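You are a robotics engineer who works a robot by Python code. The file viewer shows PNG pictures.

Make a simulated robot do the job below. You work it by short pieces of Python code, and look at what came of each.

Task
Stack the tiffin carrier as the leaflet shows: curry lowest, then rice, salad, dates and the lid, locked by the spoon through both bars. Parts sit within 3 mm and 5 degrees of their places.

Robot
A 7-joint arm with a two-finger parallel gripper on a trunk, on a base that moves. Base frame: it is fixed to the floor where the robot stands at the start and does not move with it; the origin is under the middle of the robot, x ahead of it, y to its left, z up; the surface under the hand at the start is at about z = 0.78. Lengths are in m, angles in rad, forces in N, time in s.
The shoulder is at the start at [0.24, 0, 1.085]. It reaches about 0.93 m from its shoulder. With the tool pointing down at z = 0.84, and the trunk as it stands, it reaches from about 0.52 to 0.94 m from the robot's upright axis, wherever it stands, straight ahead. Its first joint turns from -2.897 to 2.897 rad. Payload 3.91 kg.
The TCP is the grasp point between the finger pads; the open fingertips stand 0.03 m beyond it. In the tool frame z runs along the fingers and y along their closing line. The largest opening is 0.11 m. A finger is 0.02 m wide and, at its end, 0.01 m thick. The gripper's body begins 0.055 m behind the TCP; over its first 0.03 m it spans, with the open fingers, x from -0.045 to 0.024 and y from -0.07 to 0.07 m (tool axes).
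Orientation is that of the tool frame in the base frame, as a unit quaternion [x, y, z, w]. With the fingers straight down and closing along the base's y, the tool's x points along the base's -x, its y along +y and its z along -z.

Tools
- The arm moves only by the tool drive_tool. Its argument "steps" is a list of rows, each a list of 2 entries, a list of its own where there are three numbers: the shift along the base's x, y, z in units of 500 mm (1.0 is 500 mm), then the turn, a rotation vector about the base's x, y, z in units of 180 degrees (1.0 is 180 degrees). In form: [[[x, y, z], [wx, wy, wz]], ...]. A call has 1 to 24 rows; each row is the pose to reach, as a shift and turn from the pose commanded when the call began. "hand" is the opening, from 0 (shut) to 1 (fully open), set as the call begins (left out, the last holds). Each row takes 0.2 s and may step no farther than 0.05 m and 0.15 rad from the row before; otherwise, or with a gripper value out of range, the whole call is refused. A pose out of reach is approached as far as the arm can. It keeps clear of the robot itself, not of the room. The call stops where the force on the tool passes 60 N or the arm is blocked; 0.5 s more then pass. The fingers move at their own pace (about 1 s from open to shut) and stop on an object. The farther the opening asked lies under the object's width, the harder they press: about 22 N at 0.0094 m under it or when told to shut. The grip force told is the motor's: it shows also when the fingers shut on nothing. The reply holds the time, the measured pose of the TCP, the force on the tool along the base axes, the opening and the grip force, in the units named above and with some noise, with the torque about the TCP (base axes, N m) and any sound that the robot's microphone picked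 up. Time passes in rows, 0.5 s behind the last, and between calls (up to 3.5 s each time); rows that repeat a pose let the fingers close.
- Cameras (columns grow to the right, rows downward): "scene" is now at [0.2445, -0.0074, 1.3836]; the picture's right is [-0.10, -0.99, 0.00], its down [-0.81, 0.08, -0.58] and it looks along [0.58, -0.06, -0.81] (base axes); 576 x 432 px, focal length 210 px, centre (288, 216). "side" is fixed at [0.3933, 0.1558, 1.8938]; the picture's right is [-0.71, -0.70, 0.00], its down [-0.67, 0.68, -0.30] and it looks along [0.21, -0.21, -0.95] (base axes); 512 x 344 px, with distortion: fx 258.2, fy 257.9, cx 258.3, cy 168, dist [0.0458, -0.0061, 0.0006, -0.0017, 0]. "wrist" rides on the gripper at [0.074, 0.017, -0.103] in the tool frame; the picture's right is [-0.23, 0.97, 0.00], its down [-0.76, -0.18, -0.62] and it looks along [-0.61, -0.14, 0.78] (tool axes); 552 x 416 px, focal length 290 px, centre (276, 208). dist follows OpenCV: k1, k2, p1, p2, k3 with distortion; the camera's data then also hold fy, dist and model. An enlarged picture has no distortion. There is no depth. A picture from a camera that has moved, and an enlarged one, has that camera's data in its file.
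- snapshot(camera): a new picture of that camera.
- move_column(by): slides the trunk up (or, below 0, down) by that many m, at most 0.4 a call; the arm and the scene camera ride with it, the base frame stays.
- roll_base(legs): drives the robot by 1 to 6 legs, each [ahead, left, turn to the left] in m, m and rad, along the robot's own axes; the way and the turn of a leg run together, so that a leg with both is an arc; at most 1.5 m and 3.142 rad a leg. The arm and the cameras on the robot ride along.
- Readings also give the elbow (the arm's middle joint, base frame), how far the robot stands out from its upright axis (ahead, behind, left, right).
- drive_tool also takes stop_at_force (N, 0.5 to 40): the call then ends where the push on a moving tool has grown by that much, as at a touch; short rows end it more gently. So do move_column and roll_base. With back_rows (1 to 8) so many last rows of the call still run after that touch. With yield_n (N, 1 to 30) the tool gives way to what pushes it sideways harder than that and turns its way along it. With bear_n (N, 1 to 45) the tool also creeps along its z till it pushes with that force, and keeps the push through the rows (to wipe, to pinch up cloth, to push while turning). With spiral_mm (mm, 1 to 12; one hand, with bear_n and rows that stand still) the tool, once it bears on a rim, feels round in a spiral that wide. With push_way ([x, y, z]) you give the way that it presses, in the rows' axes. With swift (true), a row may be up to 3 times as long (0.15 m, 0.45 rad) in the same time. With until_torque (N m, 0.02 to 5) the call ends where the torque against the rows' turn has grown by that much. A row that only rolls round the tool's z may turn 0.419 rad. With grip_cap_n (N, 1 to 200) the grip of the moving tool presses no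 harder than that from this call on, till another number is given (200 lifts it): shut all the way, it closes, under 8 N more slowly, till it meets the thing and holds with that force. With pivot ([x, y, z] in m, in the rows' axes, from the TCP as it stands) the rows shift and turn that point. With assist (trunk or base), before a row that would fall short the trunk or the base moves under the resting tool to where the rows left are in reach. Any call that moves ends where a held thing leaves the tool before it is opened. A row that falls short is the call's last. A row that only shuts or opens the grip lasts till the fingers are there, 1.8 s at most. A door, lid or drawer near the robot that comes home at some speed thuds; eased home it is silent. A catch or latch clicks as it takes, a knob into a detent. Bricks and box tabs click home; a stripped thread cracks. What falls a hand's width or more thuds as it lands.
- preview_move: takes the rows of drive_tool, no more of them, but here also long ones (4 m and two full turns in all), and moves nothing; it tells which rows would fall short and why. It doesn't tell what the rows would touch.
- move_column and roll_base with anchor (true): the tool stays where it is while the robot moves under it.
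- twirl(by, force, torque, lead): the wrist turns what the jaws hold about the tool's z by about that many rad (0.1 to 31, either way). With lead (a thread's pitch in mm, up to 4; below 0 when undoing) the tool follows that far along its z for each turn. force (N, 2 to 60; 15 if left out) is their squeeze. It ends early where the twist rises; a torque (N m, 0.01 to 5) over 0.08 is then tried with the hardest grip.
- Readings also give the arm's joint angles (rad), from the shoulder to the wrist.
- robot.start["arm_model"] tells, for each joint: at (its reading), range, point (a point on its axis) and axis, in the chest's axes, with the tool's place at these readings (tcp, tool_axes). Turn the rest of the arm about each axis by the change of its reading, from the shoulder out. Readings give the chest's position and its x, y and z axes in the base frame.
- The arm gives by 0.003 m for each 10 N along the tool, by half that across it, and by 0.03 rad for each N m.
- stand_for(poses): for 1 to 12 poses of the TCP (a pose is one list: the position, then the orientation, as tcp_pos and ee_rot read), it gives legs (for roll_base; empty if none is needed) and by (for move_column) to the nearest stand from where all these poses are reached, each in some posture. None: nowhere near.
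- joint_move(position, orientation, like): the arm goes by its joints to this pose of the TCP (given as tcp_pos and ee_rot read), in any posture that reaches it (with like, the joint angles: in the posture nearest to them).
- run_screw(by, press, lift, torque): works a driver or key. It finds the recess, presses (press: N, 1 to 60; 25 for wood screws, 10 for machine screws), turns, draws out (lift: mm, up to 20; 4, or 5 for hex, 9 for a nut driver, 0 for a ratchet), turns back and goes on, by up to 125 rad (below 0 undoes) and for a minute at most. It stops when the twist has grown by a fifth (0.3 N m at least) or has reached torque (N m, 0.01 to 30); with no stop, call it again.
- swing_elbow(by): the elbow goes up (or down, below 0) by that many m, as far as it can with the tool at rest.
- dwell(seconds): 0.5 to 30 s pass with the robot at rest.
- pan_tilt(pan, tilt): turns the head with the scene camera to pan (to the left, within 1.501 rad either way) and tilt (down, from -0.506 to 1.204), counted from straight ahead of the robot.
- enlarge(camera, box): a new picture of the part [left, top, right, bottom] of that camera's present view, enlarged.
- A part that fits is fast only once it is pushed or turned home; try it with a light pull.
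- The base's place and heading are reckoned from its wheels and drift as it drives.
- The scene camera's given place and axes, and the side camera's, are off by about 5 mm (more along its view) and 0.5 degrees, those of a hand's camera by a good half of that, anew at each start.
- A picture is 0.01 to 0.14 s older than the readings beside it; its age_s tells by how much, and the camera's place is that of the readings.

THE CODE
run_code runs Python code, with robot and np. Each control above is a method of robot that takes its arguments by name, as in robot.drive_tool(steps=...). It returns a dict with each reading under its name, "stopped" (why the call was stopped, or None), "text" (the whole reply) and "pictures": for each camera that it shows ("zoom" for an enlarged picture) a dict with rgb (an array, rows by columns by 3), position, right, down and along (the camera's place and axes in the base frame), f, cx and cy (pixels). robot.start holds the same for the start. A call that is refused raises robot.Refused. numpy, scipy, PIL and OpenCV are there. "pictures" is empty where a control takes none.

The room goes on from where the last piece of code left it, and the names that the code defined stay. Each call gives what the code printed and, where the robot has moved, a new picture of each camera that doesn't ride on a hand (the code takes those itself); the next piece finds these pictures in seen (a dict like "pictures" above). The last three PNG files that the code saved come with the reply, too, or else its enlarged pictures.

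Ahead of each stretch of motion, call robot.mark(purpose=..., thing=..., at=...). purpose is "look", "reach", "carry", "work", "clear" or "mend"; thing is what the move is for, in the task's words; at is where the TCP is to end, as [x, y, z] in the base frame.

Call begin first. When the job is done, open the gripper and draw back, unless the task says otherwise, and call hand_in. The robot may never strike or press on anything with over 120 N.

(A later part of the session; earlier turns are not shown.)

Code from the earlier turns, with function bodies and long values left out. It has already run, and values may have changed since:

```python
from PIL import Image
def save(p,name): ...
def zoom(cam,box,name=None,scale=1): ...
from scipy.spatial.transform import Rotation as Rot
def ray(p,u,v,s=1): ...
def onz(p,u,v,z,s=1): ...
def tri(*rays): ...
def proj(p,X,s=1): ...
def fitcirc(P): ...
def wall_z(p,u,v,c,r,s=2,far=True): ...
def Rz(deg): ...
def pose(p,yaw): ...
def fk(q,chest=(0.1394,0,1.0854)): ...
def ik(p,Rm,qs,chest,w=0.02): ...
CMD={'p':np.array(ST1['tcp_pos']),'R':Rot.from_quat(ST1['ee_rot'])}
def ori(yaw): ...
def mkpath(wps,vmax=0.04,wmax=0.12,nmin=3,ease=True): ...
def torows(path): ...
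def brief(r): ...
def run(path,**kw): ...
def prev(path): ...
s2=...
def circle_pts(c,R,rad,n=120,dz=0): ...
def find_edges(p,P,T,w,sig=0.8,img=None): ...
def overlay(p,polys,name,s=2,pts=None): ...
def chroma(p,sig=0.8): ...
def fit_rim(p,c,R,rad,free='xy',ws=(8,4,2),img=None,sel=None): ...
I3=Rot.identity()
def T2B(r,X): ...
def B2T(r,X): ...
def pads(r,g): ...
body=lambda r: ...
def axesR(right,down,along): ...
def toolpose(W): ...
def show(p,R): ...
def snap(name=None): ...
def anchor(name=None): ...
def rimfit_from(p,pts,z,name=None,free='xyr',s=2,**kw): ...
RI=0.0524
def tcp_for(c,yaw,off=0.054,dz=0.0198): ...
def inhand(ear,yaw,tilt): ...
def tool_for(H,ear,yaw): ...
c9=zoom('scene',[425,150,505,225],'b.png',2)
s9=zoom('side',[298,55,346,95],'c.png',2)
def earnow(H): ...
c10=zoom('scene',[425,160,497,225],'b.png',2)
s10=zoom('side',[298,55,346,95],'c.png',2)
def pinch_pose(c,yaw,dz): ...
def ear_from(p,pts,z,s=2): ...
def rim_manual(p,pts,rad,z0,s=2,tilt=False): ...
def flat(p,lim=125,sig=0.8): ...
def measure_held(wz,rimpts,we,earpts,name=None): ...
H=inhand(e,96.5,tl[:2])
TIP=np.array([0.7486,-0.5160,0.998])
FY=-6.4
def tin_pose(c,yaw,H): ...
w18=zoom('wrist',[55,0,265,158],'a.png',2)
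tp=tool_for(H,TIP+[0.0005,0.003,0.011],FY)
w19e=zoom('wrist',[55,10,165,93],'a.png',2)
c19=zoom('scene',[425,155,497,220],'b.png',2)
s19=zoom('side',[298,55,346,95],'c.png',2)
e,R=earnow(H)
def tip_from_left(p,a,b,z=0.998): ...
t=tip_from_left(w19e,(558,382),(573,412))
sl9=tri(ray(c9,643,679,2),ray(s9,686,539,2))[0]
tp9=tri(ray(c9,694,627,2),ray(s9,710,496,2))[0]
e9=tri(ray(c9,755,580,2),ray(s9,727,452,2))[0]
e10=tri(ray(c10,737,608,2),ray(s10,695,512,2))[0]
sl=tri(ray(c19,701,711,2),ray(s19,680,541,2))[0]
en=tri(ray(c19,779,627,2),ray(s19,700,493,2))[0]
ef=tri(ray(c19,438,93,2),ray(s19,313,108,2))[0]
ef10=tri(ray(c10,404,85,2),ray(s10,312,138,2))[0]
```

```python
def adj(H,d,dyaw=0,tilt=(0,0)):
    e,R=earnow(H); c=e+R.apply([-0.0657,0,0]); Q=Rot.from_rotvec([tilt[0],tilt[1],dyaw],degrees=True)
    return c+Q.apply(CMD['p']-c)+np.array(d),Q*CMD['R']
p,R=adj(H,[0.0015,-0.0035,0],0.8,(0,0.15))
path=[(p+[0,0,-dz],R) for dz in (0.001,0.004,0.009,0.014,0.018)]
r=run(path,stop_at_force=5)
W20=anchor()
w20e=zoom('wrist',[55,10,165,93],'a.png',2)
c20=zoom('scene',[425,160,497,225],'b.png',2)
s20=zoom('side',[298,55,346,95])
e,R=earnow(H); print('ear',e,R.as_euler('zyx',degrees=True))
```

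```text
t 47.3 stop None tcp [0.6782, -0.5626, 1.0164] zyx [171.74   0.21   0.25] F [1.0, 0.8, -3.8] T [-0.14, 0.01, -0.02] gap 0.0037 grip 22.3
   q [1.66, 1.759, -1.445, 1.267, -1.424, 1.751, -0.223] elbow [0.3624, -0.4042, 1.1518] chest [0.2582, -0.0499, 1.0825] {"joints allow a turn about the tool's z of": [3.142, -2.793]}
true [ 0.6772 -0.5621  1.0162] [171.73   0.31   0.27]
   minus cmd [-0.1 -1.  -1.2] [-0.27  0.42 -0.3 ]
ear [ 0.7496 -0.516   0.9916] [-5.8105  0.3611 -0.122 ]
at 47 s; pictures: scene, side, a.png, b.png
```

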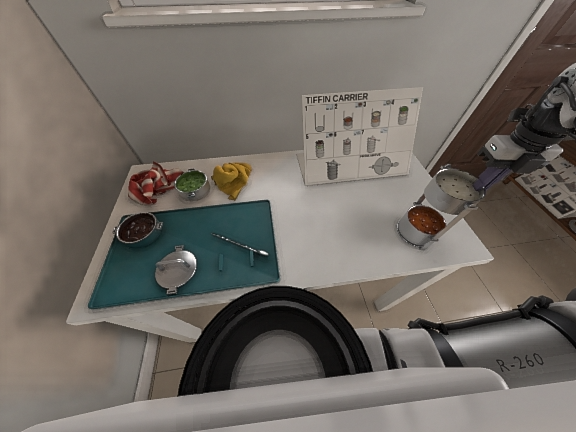

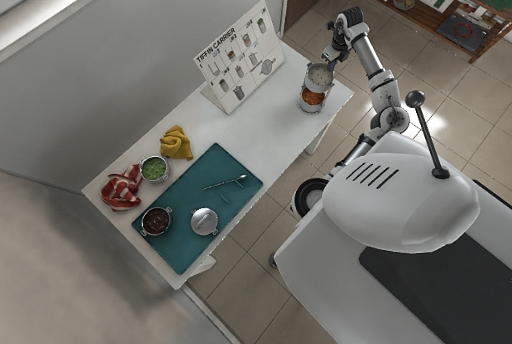

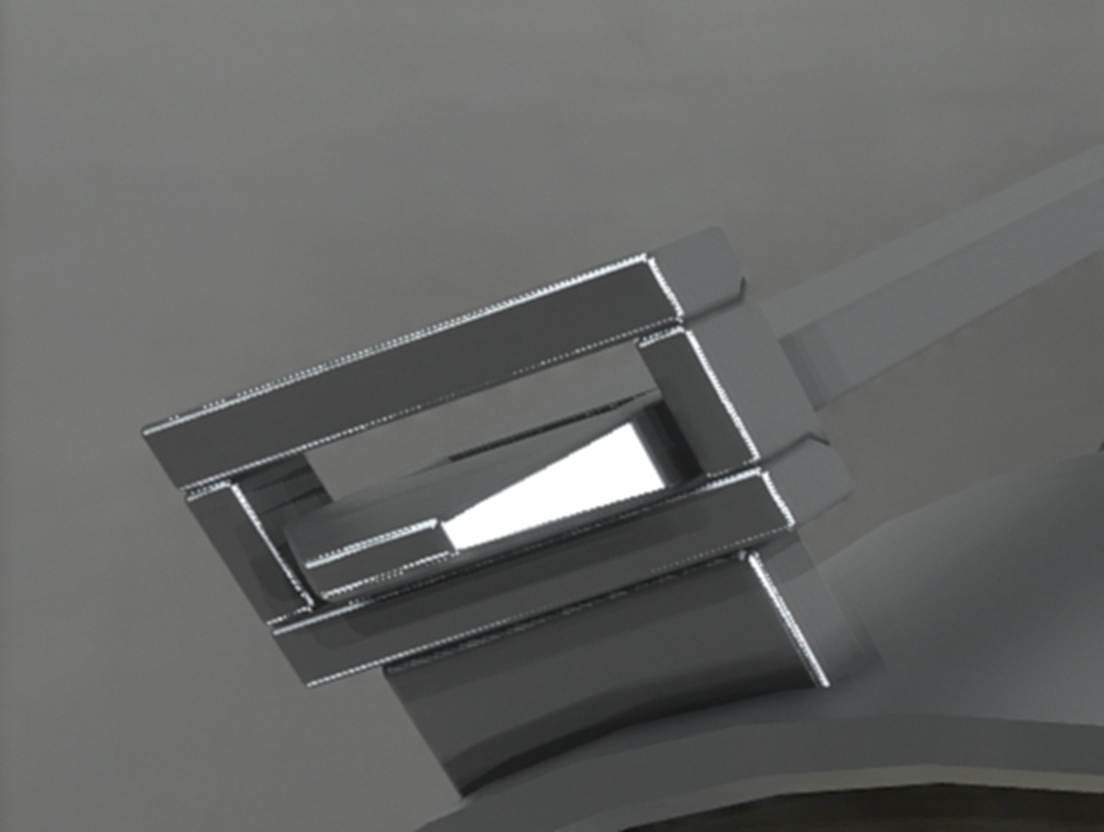

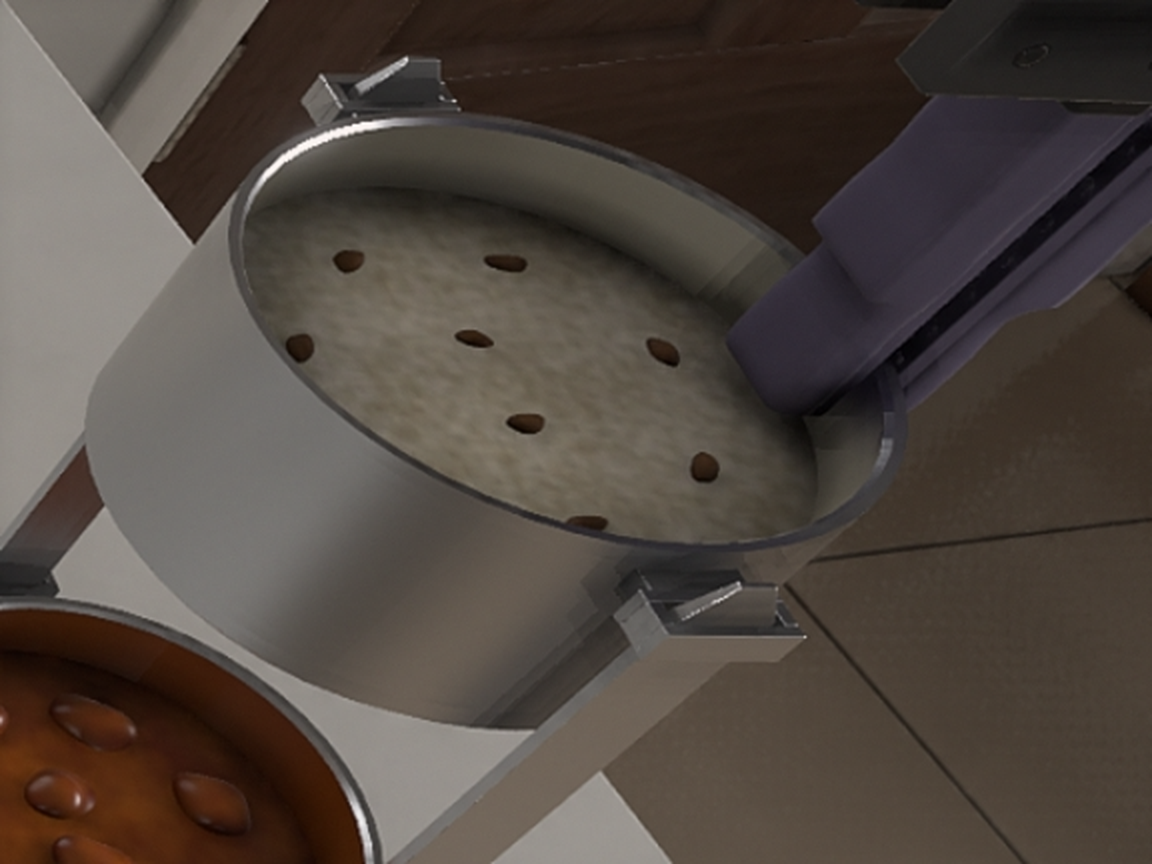

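```python
print(np.array([onz(w20e,*q,0.998,2) for q in [(305,566),(440,521),(457,552),(324,597)]]).mean(0))
p,R=adj(H,[-0.0012,0,0],0,(0.1,-0.2))
z0=e[2]
path=[(p+[0,0,z-z0],R) for z in (0.982,0.96,0.935,0.91,0.900,0.896,0.893,0.890,0.887,0.884)]
r=run(path,stop_at_force=4)
W21=anchor()
w21=zoom('wrist',[20,0,340,240],'a.png',2)
c21=zoom('scene',[392,160,482,250],'b.png',2)
s21=zoom('side',[290,60,345,115],'c.png',2)
e,R=earnow(H); print('ear',e,R.as_euler('zyx',degrees=True))
```

```text
[ 0.7486 -0.5145  0.998 ]
time: 52.3
tcp_pos: [0.6764, -0.5642, 0.9184]
ee_rot: [0.997, -0.072, 0.001, -0.004]
contact_force: [0.4, -0.2, -2.3]
wrist_torque: [-0.16, 0.02, 0.0]
finger_gap: 0.0037
grasp_force: 21.6
joint angles: [1.693, 1.63, -1.538, 1.349, -1.51, 1.618, -0.197]
elbow: [0.3488, -0.4126, 1.1086]
joints allow a turn about the tool's z of: [3.142, -2.793]
trunk travel left (down, up): [-0.598, 0.085]
robot x, y, heading: [0.1161, -0.0465, -0.003]
stands out: [0.656, 0.34, 0.34, 0.573]
chest position: [0.2581, -0.0498, 1.0825]
chest axes: [[1.0, -0.0011, -0.0001], [0.0011, 1.0, 0.0001], [0.0001, -0.0001, 1.0]]
head pan, tilt: [-0.099, 0.948]
stopped in row 9: the force on the tool changed by as much as was asked; the commanded pose now lies on the row's line, as far along as the tool got
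t 52.3 stop stopped in row 9: the force on the tool changed by as much as was asked; the commanded pose now lies on the row's line, as far along as the tool got tcp [0.6764, -0.5642, 0.9184] zyx [171.74  -0.15   0.45] F [0.4, -0.2, -2.3] T [-0.16, 0.02, 0.0] gap 0.0037 grip 21.6
   q [1.693, 1.63, -1.538, 1.349, -1.51, 1.618, -0.197] elbow [0.3488, -0.4126, 1.1086] chest [0.2581, -0.0498, 1.0825] {"joints allow a turn about the tool's z of": [3.142, -2.793], 'stopped in row 9': "the force on the tool changed by as much as was asked; the commanded pose now lies on the row's line, as far along as the tool got"}
true [ 0.6754 -0.5621  0.9197] [171.65   0.08   0.5 ]
   minus cmd [-1.   2.1  1.3] [ 0.05  0.23 -0.09]
ear [ 0.748  -0.516   0.8956] [-5.8972  0.1343  0.1077]
at 52 s; pictures: scene, side, a.png, b.png, c.png
```

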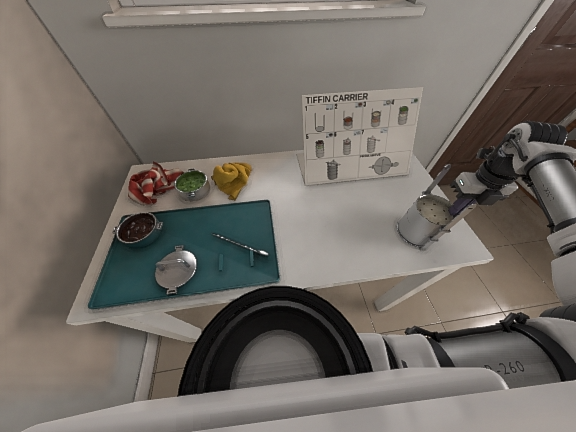

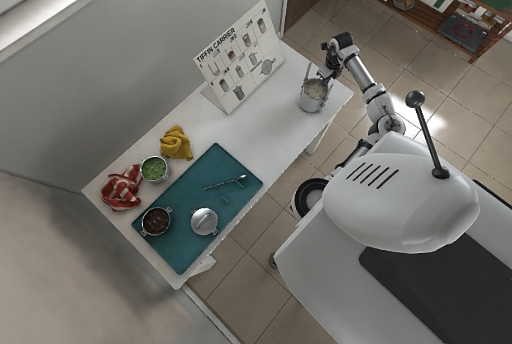

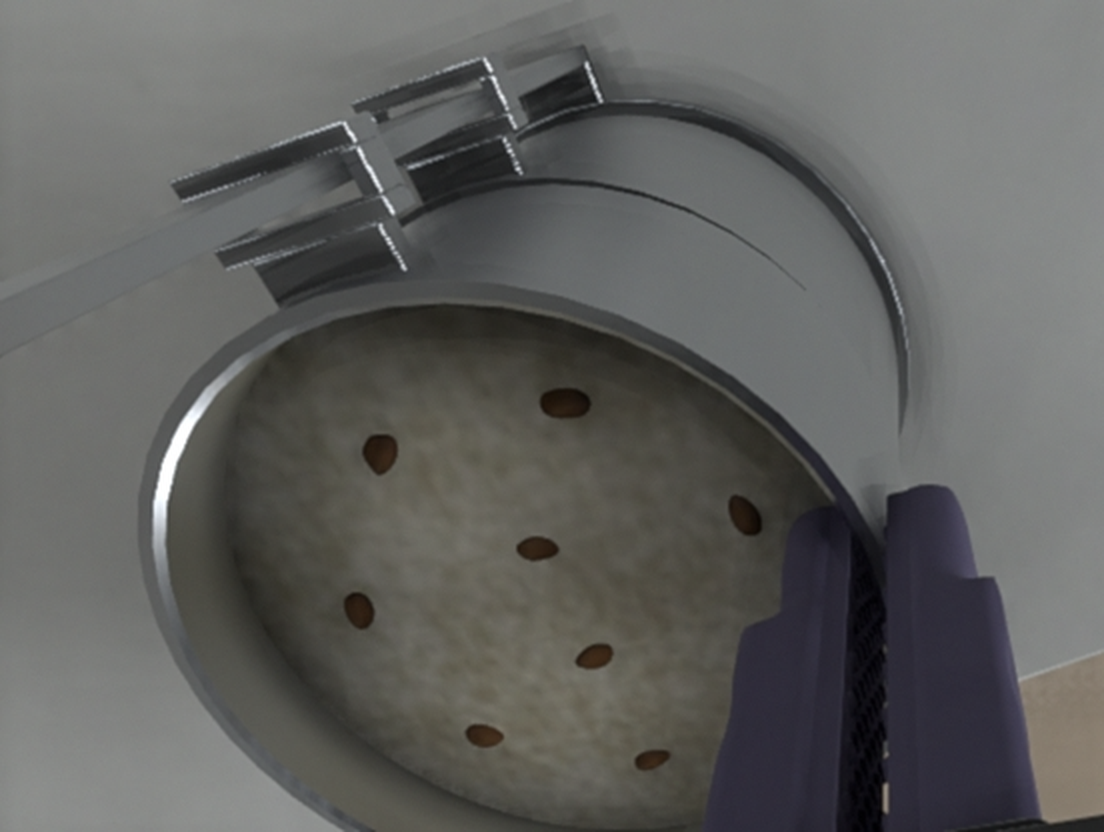

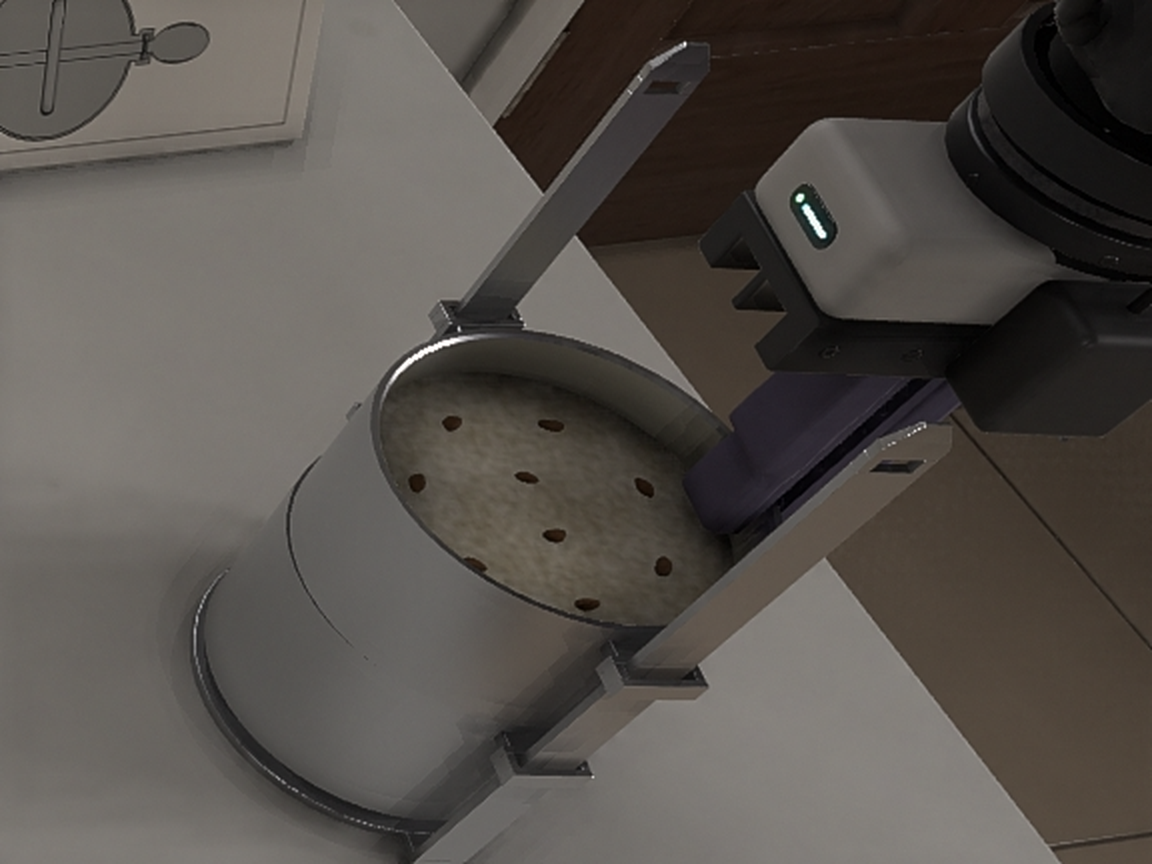

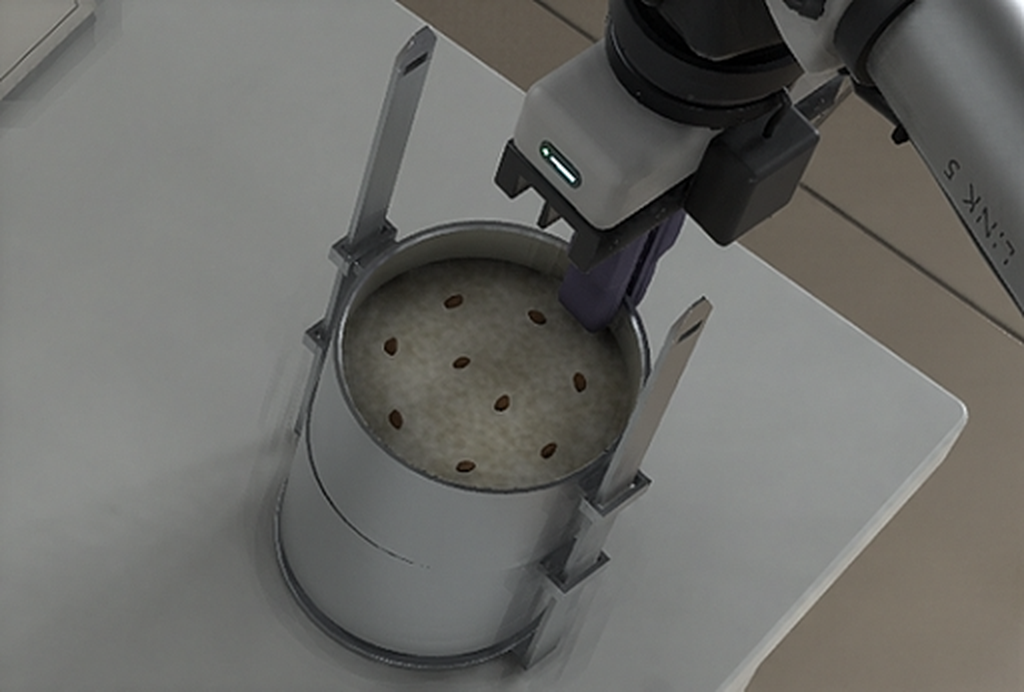

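```python
robot.mark(purpose='clear',thing='rice tin',at=[0.676,-0.562,1.055])
p=CMD['p'].copy(); R=CMD['R']
path=[(p+[0,0,-0.001],R)]*3+mkpath([(p+[0.001,0,0.137],R)],vmax=0.042)
r=run(path,hand=0.15)
W22=anchor()
w22=zoom('wrist',[90,0,340,188],'a.png',2)
for z in (0.818,0.822,0.826):
  for nm,p,a,b in [('salad',s2['salad'],(682,481),(308,200)),('dates',s2['dates'],(719,153),(305,541))]:
    A=onz(p,*a,z,2);B=onz(p,*b,z,2); d=B-A; print(z,nm,(A+B)/2,round(np.linalg.norm(d),4),round(np.degrees(np.arctan2(d[1],d[0])),2))
Image.fromarray(zoom('scene',[160,155,260,215])['rgb']).resize((1152,864),Image.LANCZOS).save('b.png')
```

```text
t 54.7 stop None tcp [0.6765, -0.5663, 1.053] zyx [171.74  -0.04   0.57] F [0.5, 0.4, -0.5] T [-0.01, 0.02, -0.01] gap 0.0165 grip 0.1
   q [1.644, 1.813, -1.422, 1.206, -1.384, 1.796, -0.253] elbow [0.3658, -0.3992, 1.1738] chest [0.258, -0.0498, 1.0826] {"joints allow a turn about the tool's z of": [3.142, -2.618]}
true [ 0.6753 -0.5641  1.0548] [171.64   0.03   0.52]
   minus cmd [-1.1 -2.  -2. ] [ 0.02 -0.06 -0.01]
0.818 salad [0.9472 0.2362 0.818 ] 0.1329 8.91
0.818 dates [0.7646 0.369  0.818 ] 0.132 90.58
0.822 salad [0.9451 0.2359 0.822 ] 0.1324 8.91
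0.822 dates [0.7633 0.3682 0.822 ] 0.1316 90.58
0.826 salad [0.9431 0.2356 0.826 ] 0.1319 8.91
0.826 dates [0.7619 0.3674 0.826 ] 0.1311 90.58
at 55 s; pictures: scene, side, a.png, b.png
```

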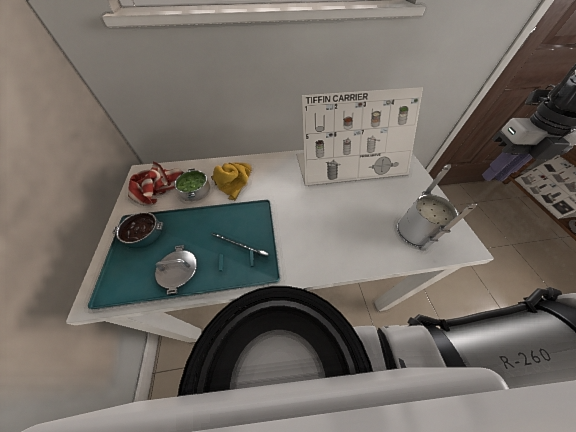

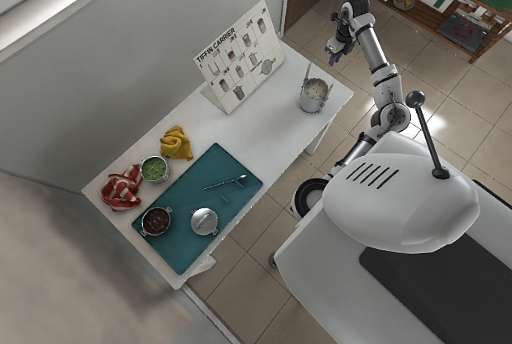

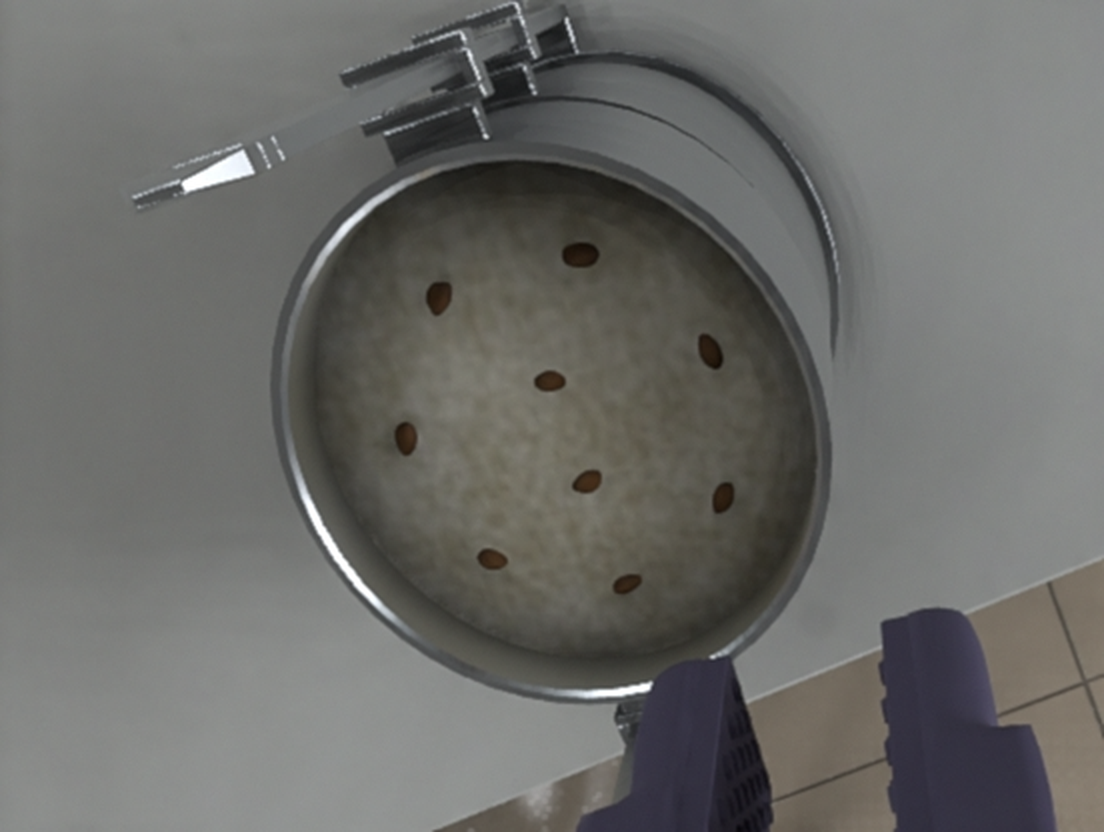

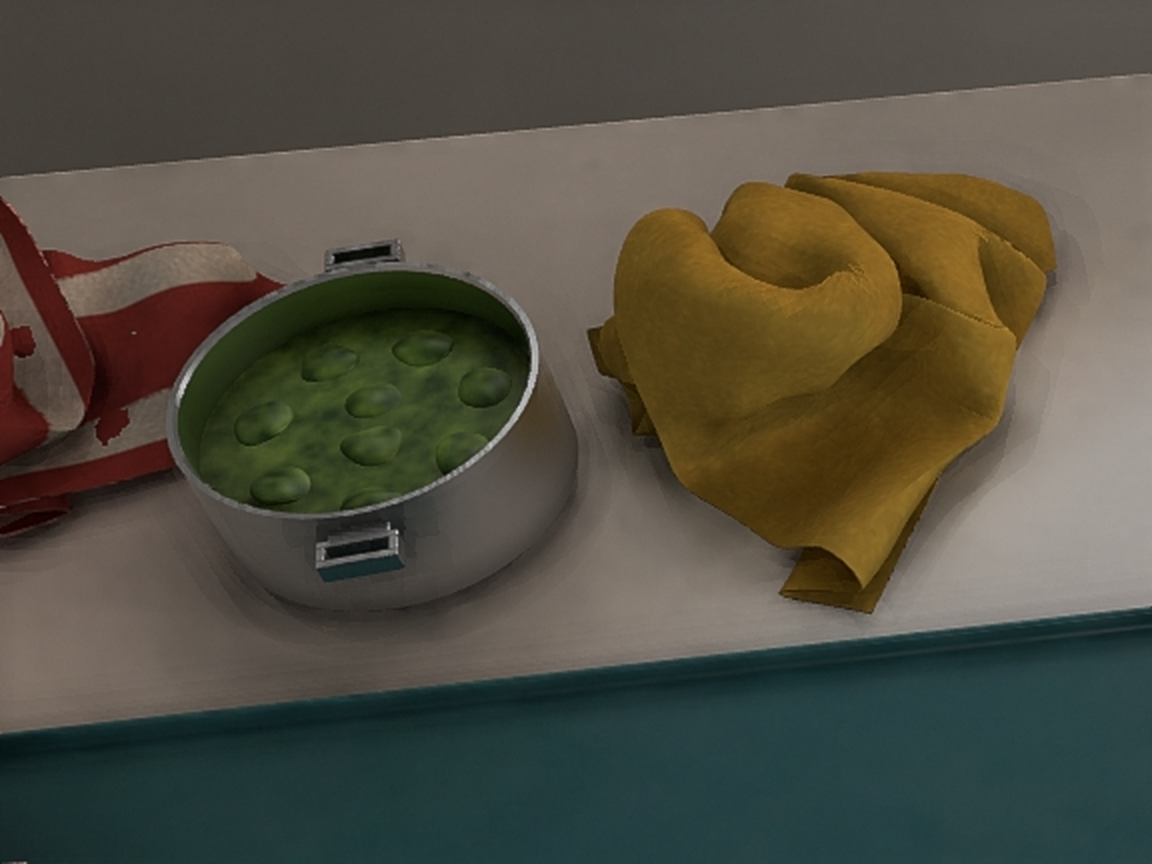

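```python
print('tip now',onz(w22,160,195,0.998,2),'back edge',onz(seen['scene'],215,158.5,0.78))
tp=pinch_pose([0.943,0.235,0.826],-171.1,0.052)
path=mkpath([([0.72,-0.28,1.055],ori(-183)),([0.87,0.08,0.975],ori(-174)),tp],vmax=0.0425,wmax=0.12)
if 'every row' in prev(path):
    robot.mark(purpose='reach',thing='salad tin',at=[0.951,0.182,0.846])
    r=run(path)
    W23=anchor()
    w23=zoom('wrist',[40,0,340,226],'a.png',2)
    c23=zoom('scene',[160,140,260,215],'b.png',2)
```

```text
tip now [ 0.7489 -0.514   0.998 ] back edge [1.132  0.1856 0.78  ]
21 rows: every row is in reach
t 59.4 stop None tcp [0.9543, 0.184, 0.8765] zyx [-170.82   -0.11    0.01] F [-0.5, 0.3, 0.6] T [0.01, -0.03, 0.04] gap 0.0165 grip 0.0
   q [0.199, 1.674, -1.73, 1.164, -1.414, 1.464, 0.787] elbow [0.7152, -0.0868, 1.1136] chest [0.2585, -0.0506, 1.0819] {"joints allow a turn about the tool's z of": [2.269, -3.665]}
true [0.9546 0.1849 0.8756] [-170.89   -0.07    0.04]
   minus cmd [ 3.4  2.8 -2.4] [ 0.04 -0.07  0.21]
at 59 s; pictures: scene, side, a.png, b.png
```

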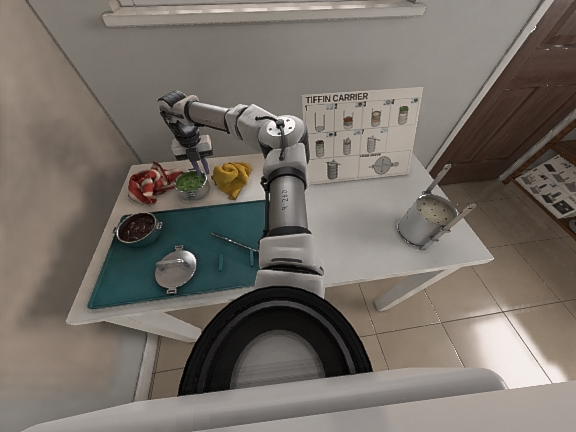

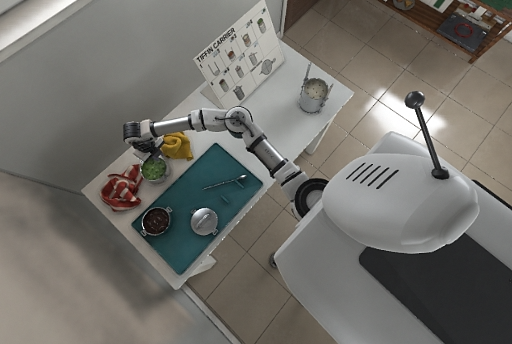

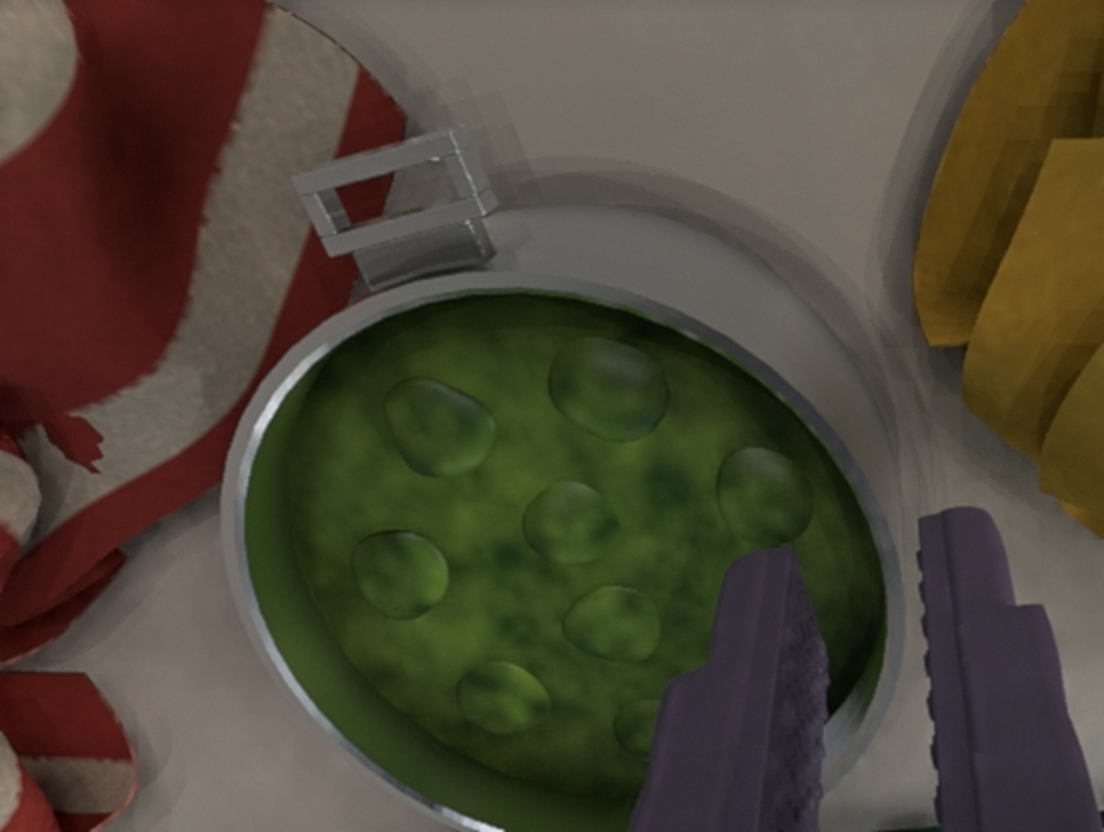

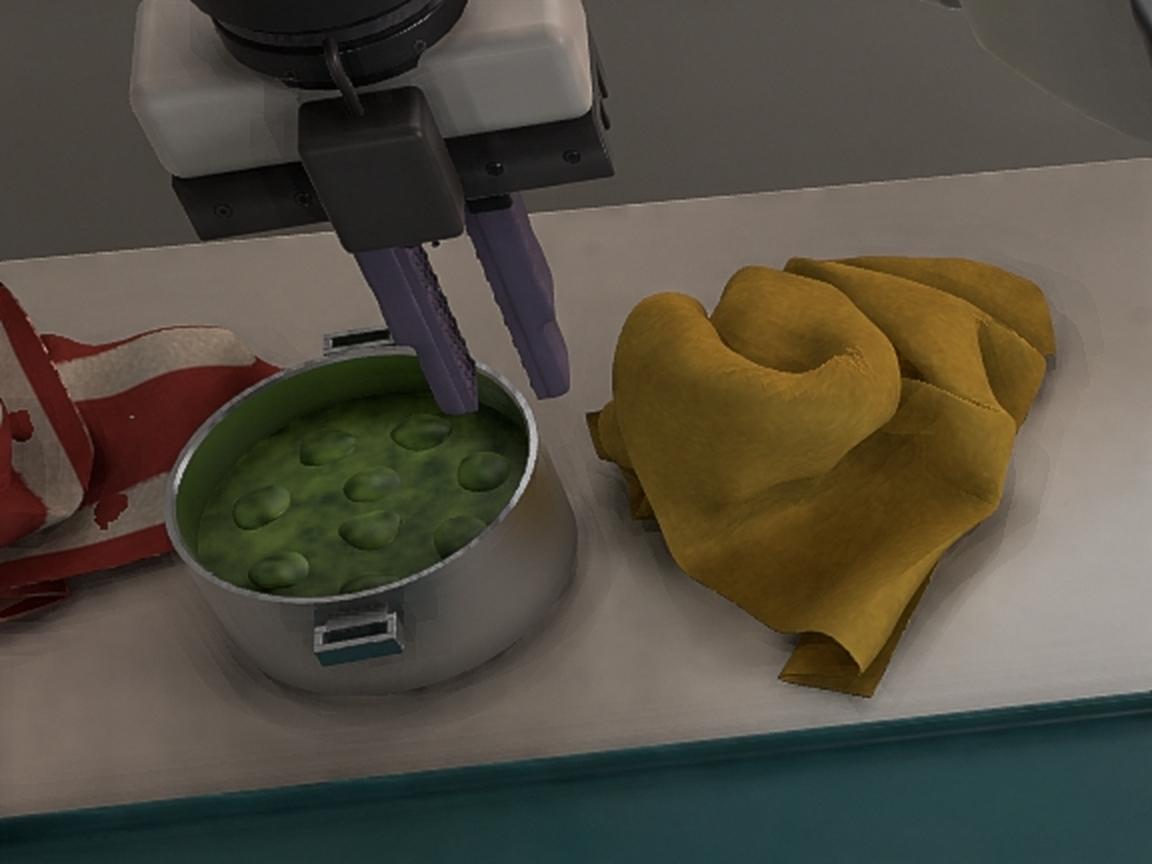

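```python
x,fr=rim_manual(w23,[(245,520),(330,352),(510,294),(700,342),(840,470),(886,610),(380,765)],RI,0.826); print(x,fr)
res=fit_rim(w23,x,I3,RI,'xyz',img=chroma(w23),ws=(4,3,2)); print(res[0],res[4])
e,sz,yaw=ear_from(w23,[(292,177),(449,130),(487,213),(331,257)],res[0][2]-0.0033); d=e-res[0]; print(e,sz,yaw,np.degrees(np.arctan2(d[1],d[0])))
for u in [(290,500),(420,735)]: print('food',wall_z(w23,*u,res[0][:2],RI)-res[0][2])
overlay(w23,[circle_pts(*res[:3])[0]],'a.png',pts=res[3]); SAL=res[0]
```

```text
[0.9408 0.2355 0.8224] [ 0.0002 -0.0001 -0.0001  0.      0.      0.     -0.0001]
[0.9405 0.2356 0.8221] (135, 0.37)
[1.0056 0.2461 0.8188] [0.0101 0.0229 0.0102 0.0236] 9.663563717646483 9.095553926682802
food -0.015886062810018142
food -0.013463545596096416
at 59 s; pictures: a.png
```

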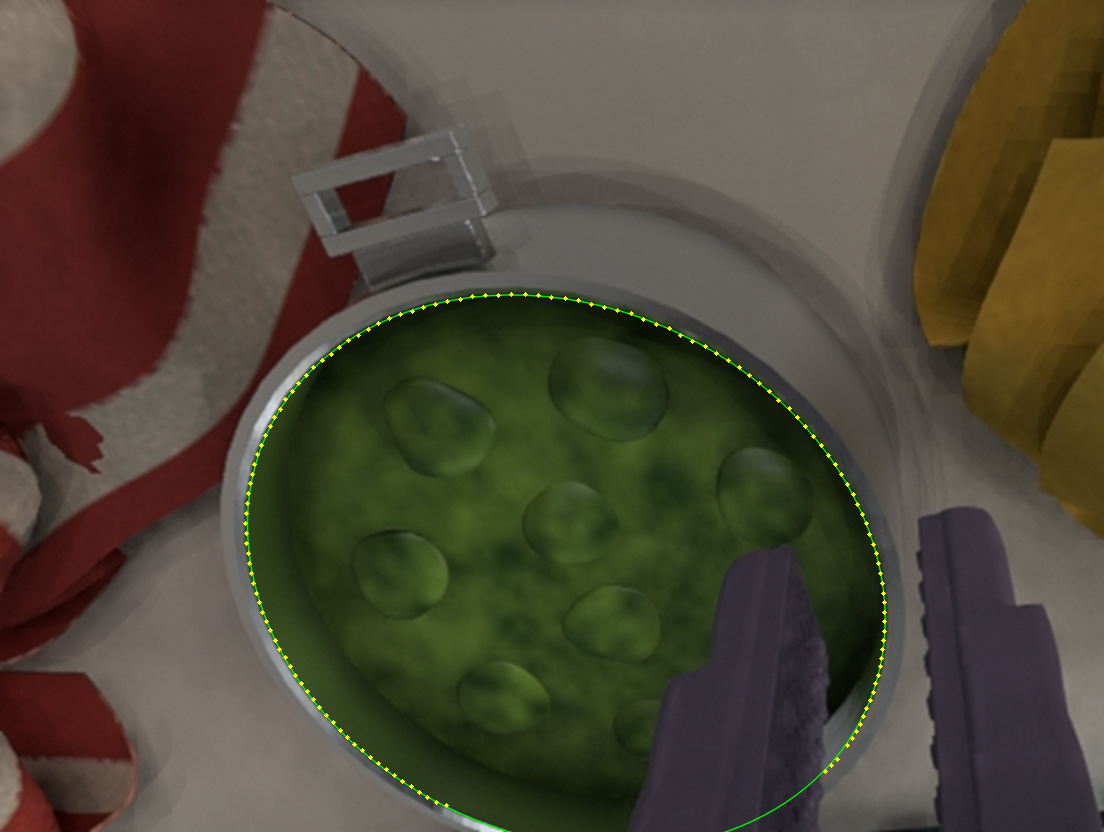

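```python
tp=pinch_pose(SAL,-170.8,0.0200)
r=run(mkpath([tp],vmax=0.012))
W24=anchor()
w24=zoom('wrist',[30,0,340,233])
res=fit_rim(w24,SAL,I3,RI,'xyz',img=chroma(w24),ws=(10,5,3,2)); print(res[0],res[4],'in tool',CMD['R'].inv().apply(res[0]-CMD['p']))
overlay(w24,[circle_pts(*res[:3])[0]],'a.png',pts=res[3])
```

```text
t 60.7 stop None tcp [0.9483, 0.1809, 0.8433] zyx [-170.82   -0.23    0.02] F [-0.5, 0.4, -0.2] T [0.01, 0.0, -0.03] gap 0.0165 grip 0.0
   q [0.216, 1.635, -1.759, 1.203, -1.443, 1.417, 0.808] elbow [0.7136, -0.0957, 1.0952] chest [0.2585, -0.0507, 1.0819] {"joints allow a turn about the tool's z of": [2.269, -3.665]}
true [0.948  0.1814 0.8437] [-170.92   -0.24    0.11]
   minus cmd [-1.  -1.4  1.6] [ 0.11 -0.24 -0.12]
[0.9404 0.2352 0.8228] (121, 0.39) in tool [ 0.0008 -0.0544  0.0209]
at 61 s; pictures: scene, side, a.png
```

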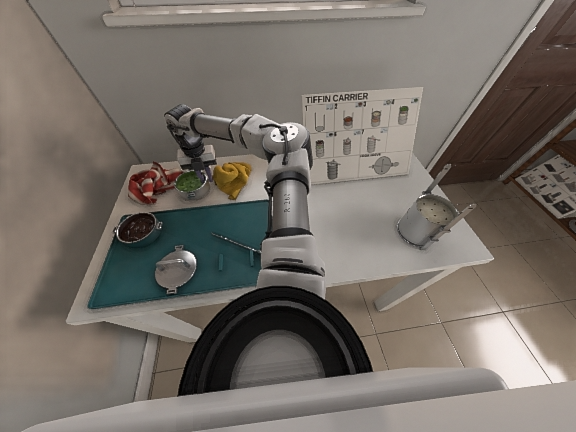

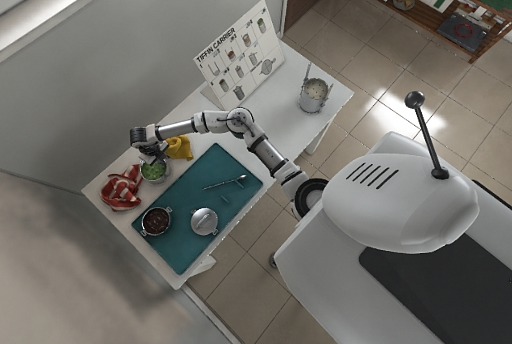

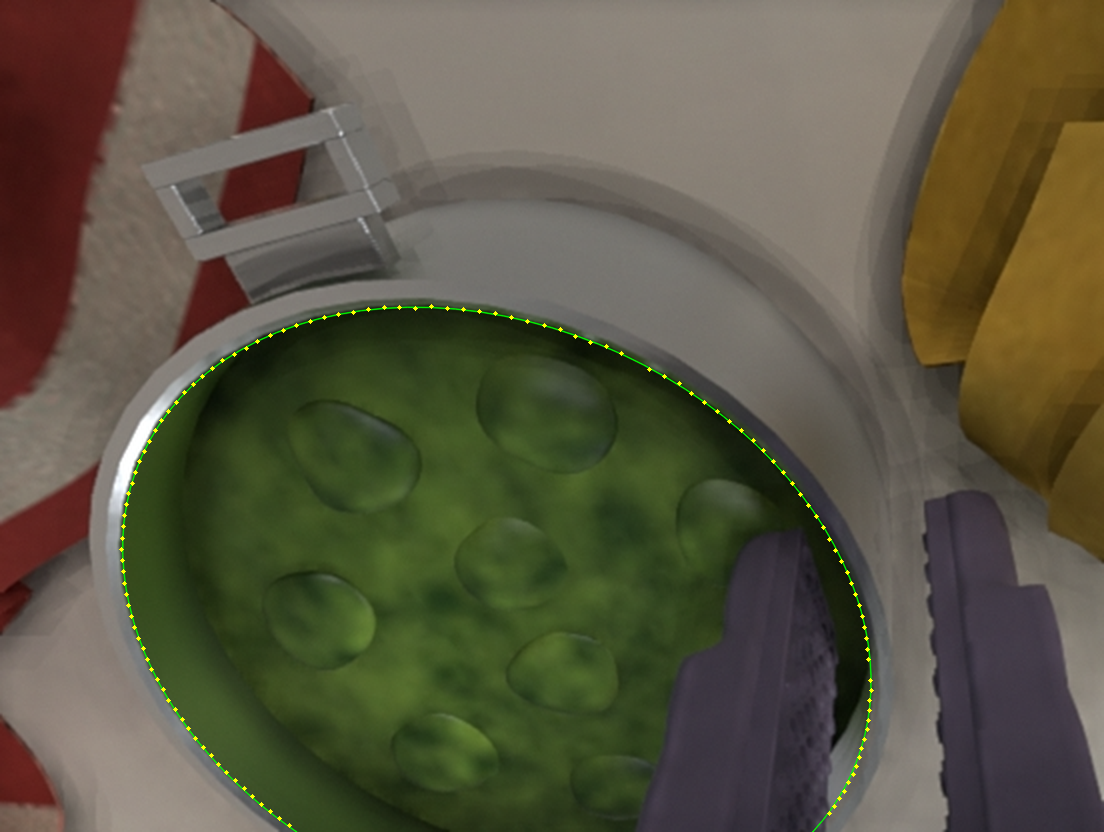

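```python
r=run([(CMD['p']+[0,0,-0.0005],CMD['R'])],hand=0.0)
if 0.002<r['finger_gap']<0.006:
    robot.mark(purpose='carry',thing='salad tin',at=[0.677,-0.562,0.962])
    r=run(mkpath([(CMD['p']+[0,0,0.04],CMD['R'])],vmax=0.014))
    W25=anchor()
    w25=zoom('wrist',[30,0,340,233]); w25e=zoom('wrist',[55,10,165,93],'b.png',2)
    res=fit_rim(w25,CMD['p']+CMD['R'].apply([0,-0.0537,0.021]),I3,RI,'xyzt',img=chroma(w25),ws=(14,7,3,2)); print(res[0],res[1].as_rotvec(degrees=True),res[4],'in tool',CMD['R'].inv().apply(res[0]-CMD['p']))
    overlay(w25,[circle_pts(*res[:3])[0]],'a.png',pts=res[3])
```

```text
t 61.4 stop None tcp [0.9482, 0.1797, 0.8432] zyx [-170.82   -0.33    0.14] F [-0.7, 0.1, 2.4] T [0.03, -0.02, 0.01] gap 0.0035 grip 22.0
   q [0.22, 1.635, -1.759, 1.208, -1.445, 1.414, 0.812] elbow [0.7168, -0.0948, 1.0981] chest [0.2583, -0.0506, 1.0819] {"joints allow a turn about the tool's z of": [2.269, -3.665]}
t 62.7 stop None tcp [0.9466, 0.1809, 0.8834] zyx [-170.82   -0.24   -0.1 ] F [-0.1, 0.4, -1.7] T [-0.09, 0.0, 0.02] gap 0.0035 grip 22.2
   q [0.223, 1.691, -1.724, 1.213, -1.408, 1.47, 0.812] elbow [0.7134, -0.0972, 1.1207] chest [0.2587, -0.0506, 1.0818] {"joints allow a turn about the tool's z of": [2.269, -3.665]}
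true [0.9454 0.1821 0.8845] [-170.88   -0.12   -0.14]
   minus cmd [-2.6  0.7  1.3] [-0.24  0.11  0.03]
[0.9365 0.235  0.8635] [-0.5235 -0.1757  0.    ] (113, 0.29) in tool [-0.0005 -0.0536  0.0209]
at 63 s; pictures: scene, side, b.png, a.png
```

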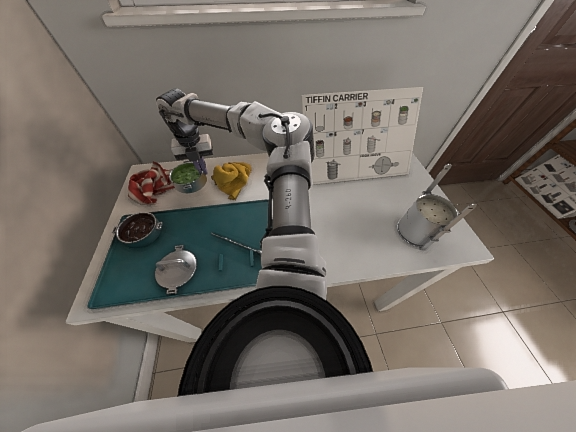

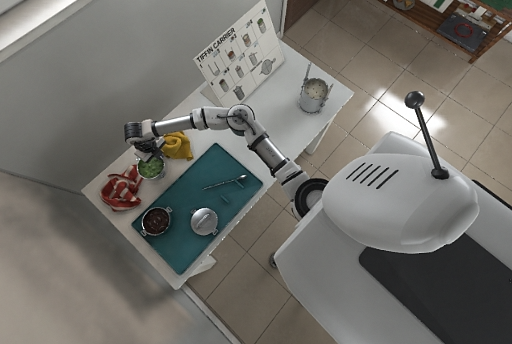

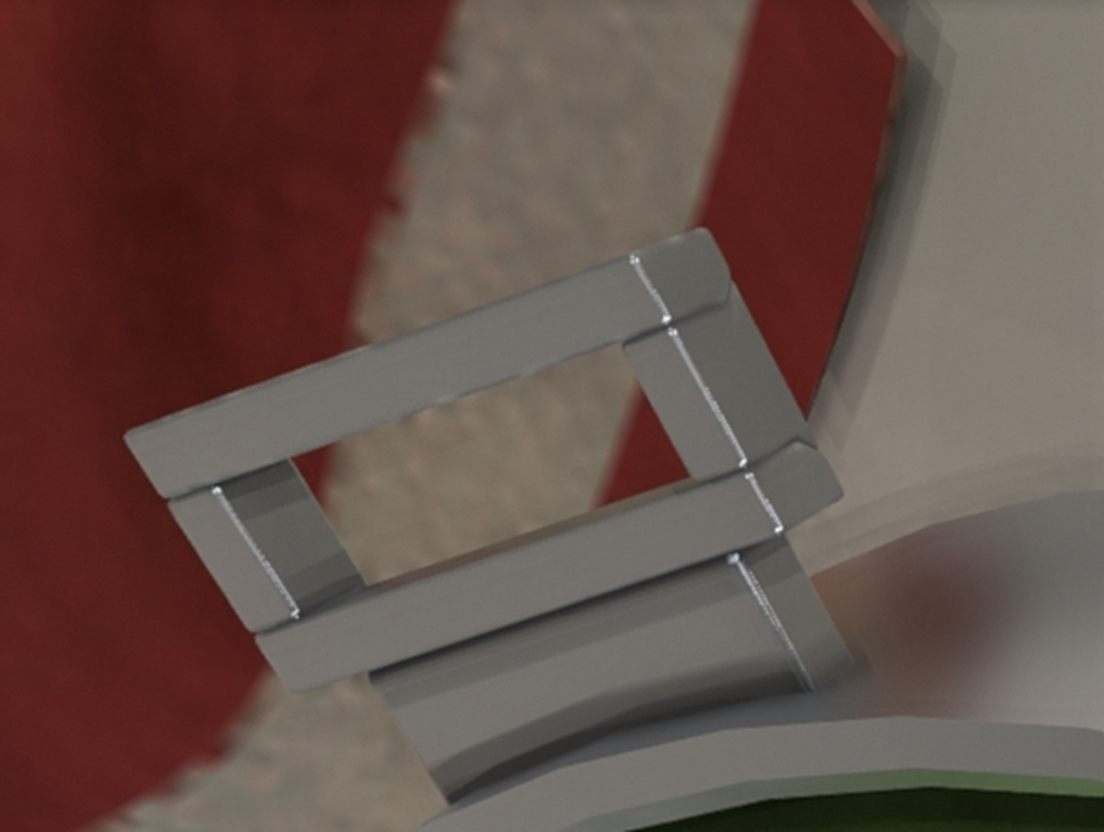

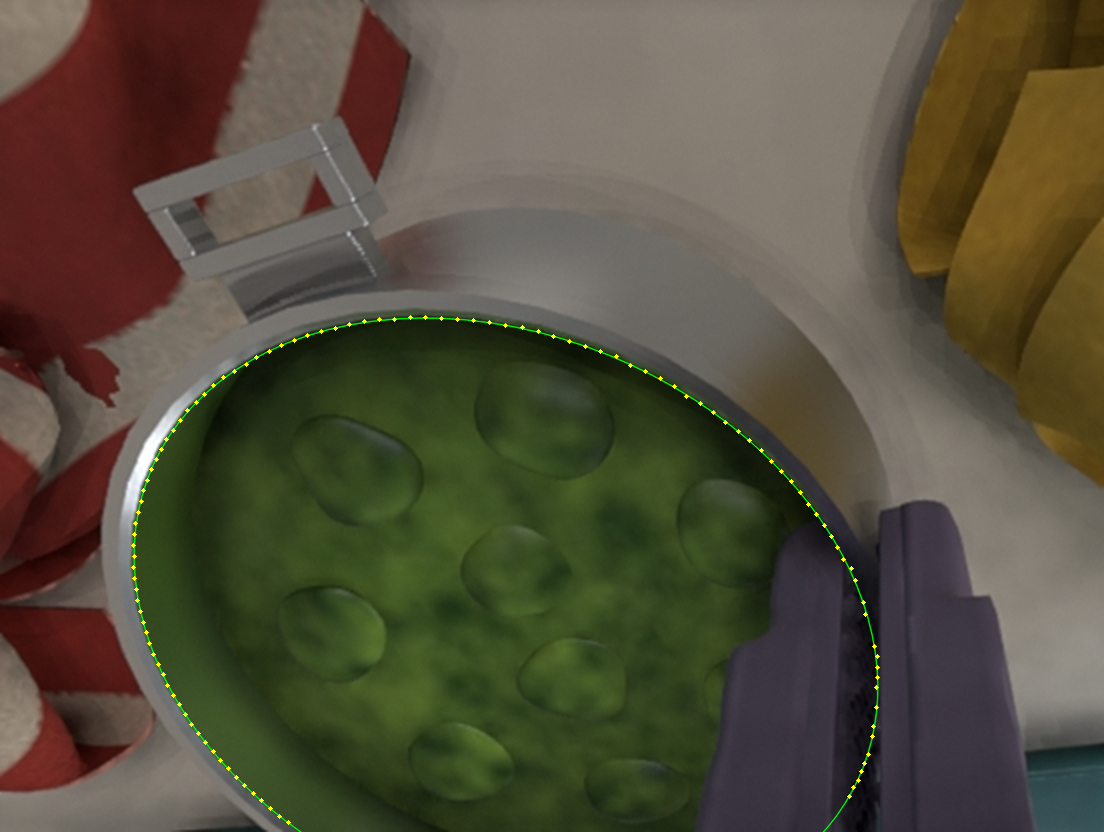

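```python
e,sz,yaw=ear_from(w25e,[(123,435),(633,255),(781,532),(294,694)],res[0][2]-0.0033); d=e-res[0]; yc=np.degrees(np.arctan2(d[1],d[0])); print(e,sz,yaw,yc)
H=inhand(e,(yaw+yc)/2,(-0.55,0.1)); print(H[0])
TIP=np.array([0.7487,-0.5145,0.998]); FY=-6.15
top=tool_for(H,TIP+[0,-0.001,0.068],FY); show(*top)
wps=[tin_pose([0.905,0.205,0.945],10,H),tin_pose([0.78,0.0,1.02],5,H),tin_pose([0.70,-0.33,1.07],-3,H),top]
path=mkpath(wps,vmax=0.04,wmax=0.12); t=prev(path)
for p,R in path[:12]: show(p,R)
if 'every row' in t:
    r=run(path)
    W26=anchor()
    w26=zoom('wrist',[55,0,265,158],'a.png',2)
    e,R=earnow(H); print('ear',e,R.as_euler('zyx',degrees=True), 'tip px',proj(w26,TIP,2),'ear px',proj(w26,e,2))
```

```text
[1.0009 0.2483 0.8602] [0.01   0.023  0.01   0.0229] 11.535052869553112 11.718022257978125
[ 0.0652 -0.0566  0.0243]
[ 0.6756 -0.5618  1.0896] [171.34  -0.34   0.33]
23 rows: every row is in reach
[0.941  0.179  0.8988] [-171.13   -0.14   -0.05]
[0.9316 0.1712 0.9268] [-171.61   -0.17    0.11]
[0.9162 0.1557 0.9601] [-172.34   -0.22    0.35]
[0.898  0.135  0.9795] [-173.14   -0.24    0.41]
[0.8762 0.1069 0.9952] [-173.95   -0.25    0.4 ]
[0.8525 0.0733 1.0083] [-174.77   -0.25    0.4 ]
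[0.8288 0.0362 1.0193] [-175.58   -0.26    0.39]
[ 0.8068 -0.0024  1.0288] [-176.4    -0.26    0.39]
[ 0.7882 -0.0406  1.0373] [-177.22   -0.27    0.39]
[ 0.7737 -0.0772  1.0456] [-178.12   -0.27    0.38]
[ 0.7603 -0.1149  1.054 ] [-179.09   -0.28    0.38]
[ 0.7477 -0.1537  1.0623] [179.95  -0.29   0.37]
t 68.2 stop None tcp [0.6767, -0.5634, 1.0901] zyx [171.4    0.06   0.69] F [0.0, 0.1, -0.8] T [-0.08, 0.02, -0.01] gap 0.0035 grip 22.3
   q [1.621, 1.864, -1.401, 1.154, -1.354, 1.841, -0.262] elbow [0.3743, -0.3952, 1.1906] chest [0.2583, -0.0506, 1.0827] {"joints allow a turn about the tool's z of": [2.269, -2.618]}
true [ 0.6773 -0.5611  1.0896] [171.36  -0.03   0.62]
   minus cmd [ 1.7  0.8 -0. ] [0.29 0.31 0.02]
ear [ 0.7502 -0.5146  1.0658] [-6.1295  0.313   0.2907] tip px [[542.4578 184.7925]] ear px [[238.8202 306.3191]]
at 68 s; pictures: scene, side, a.png
```

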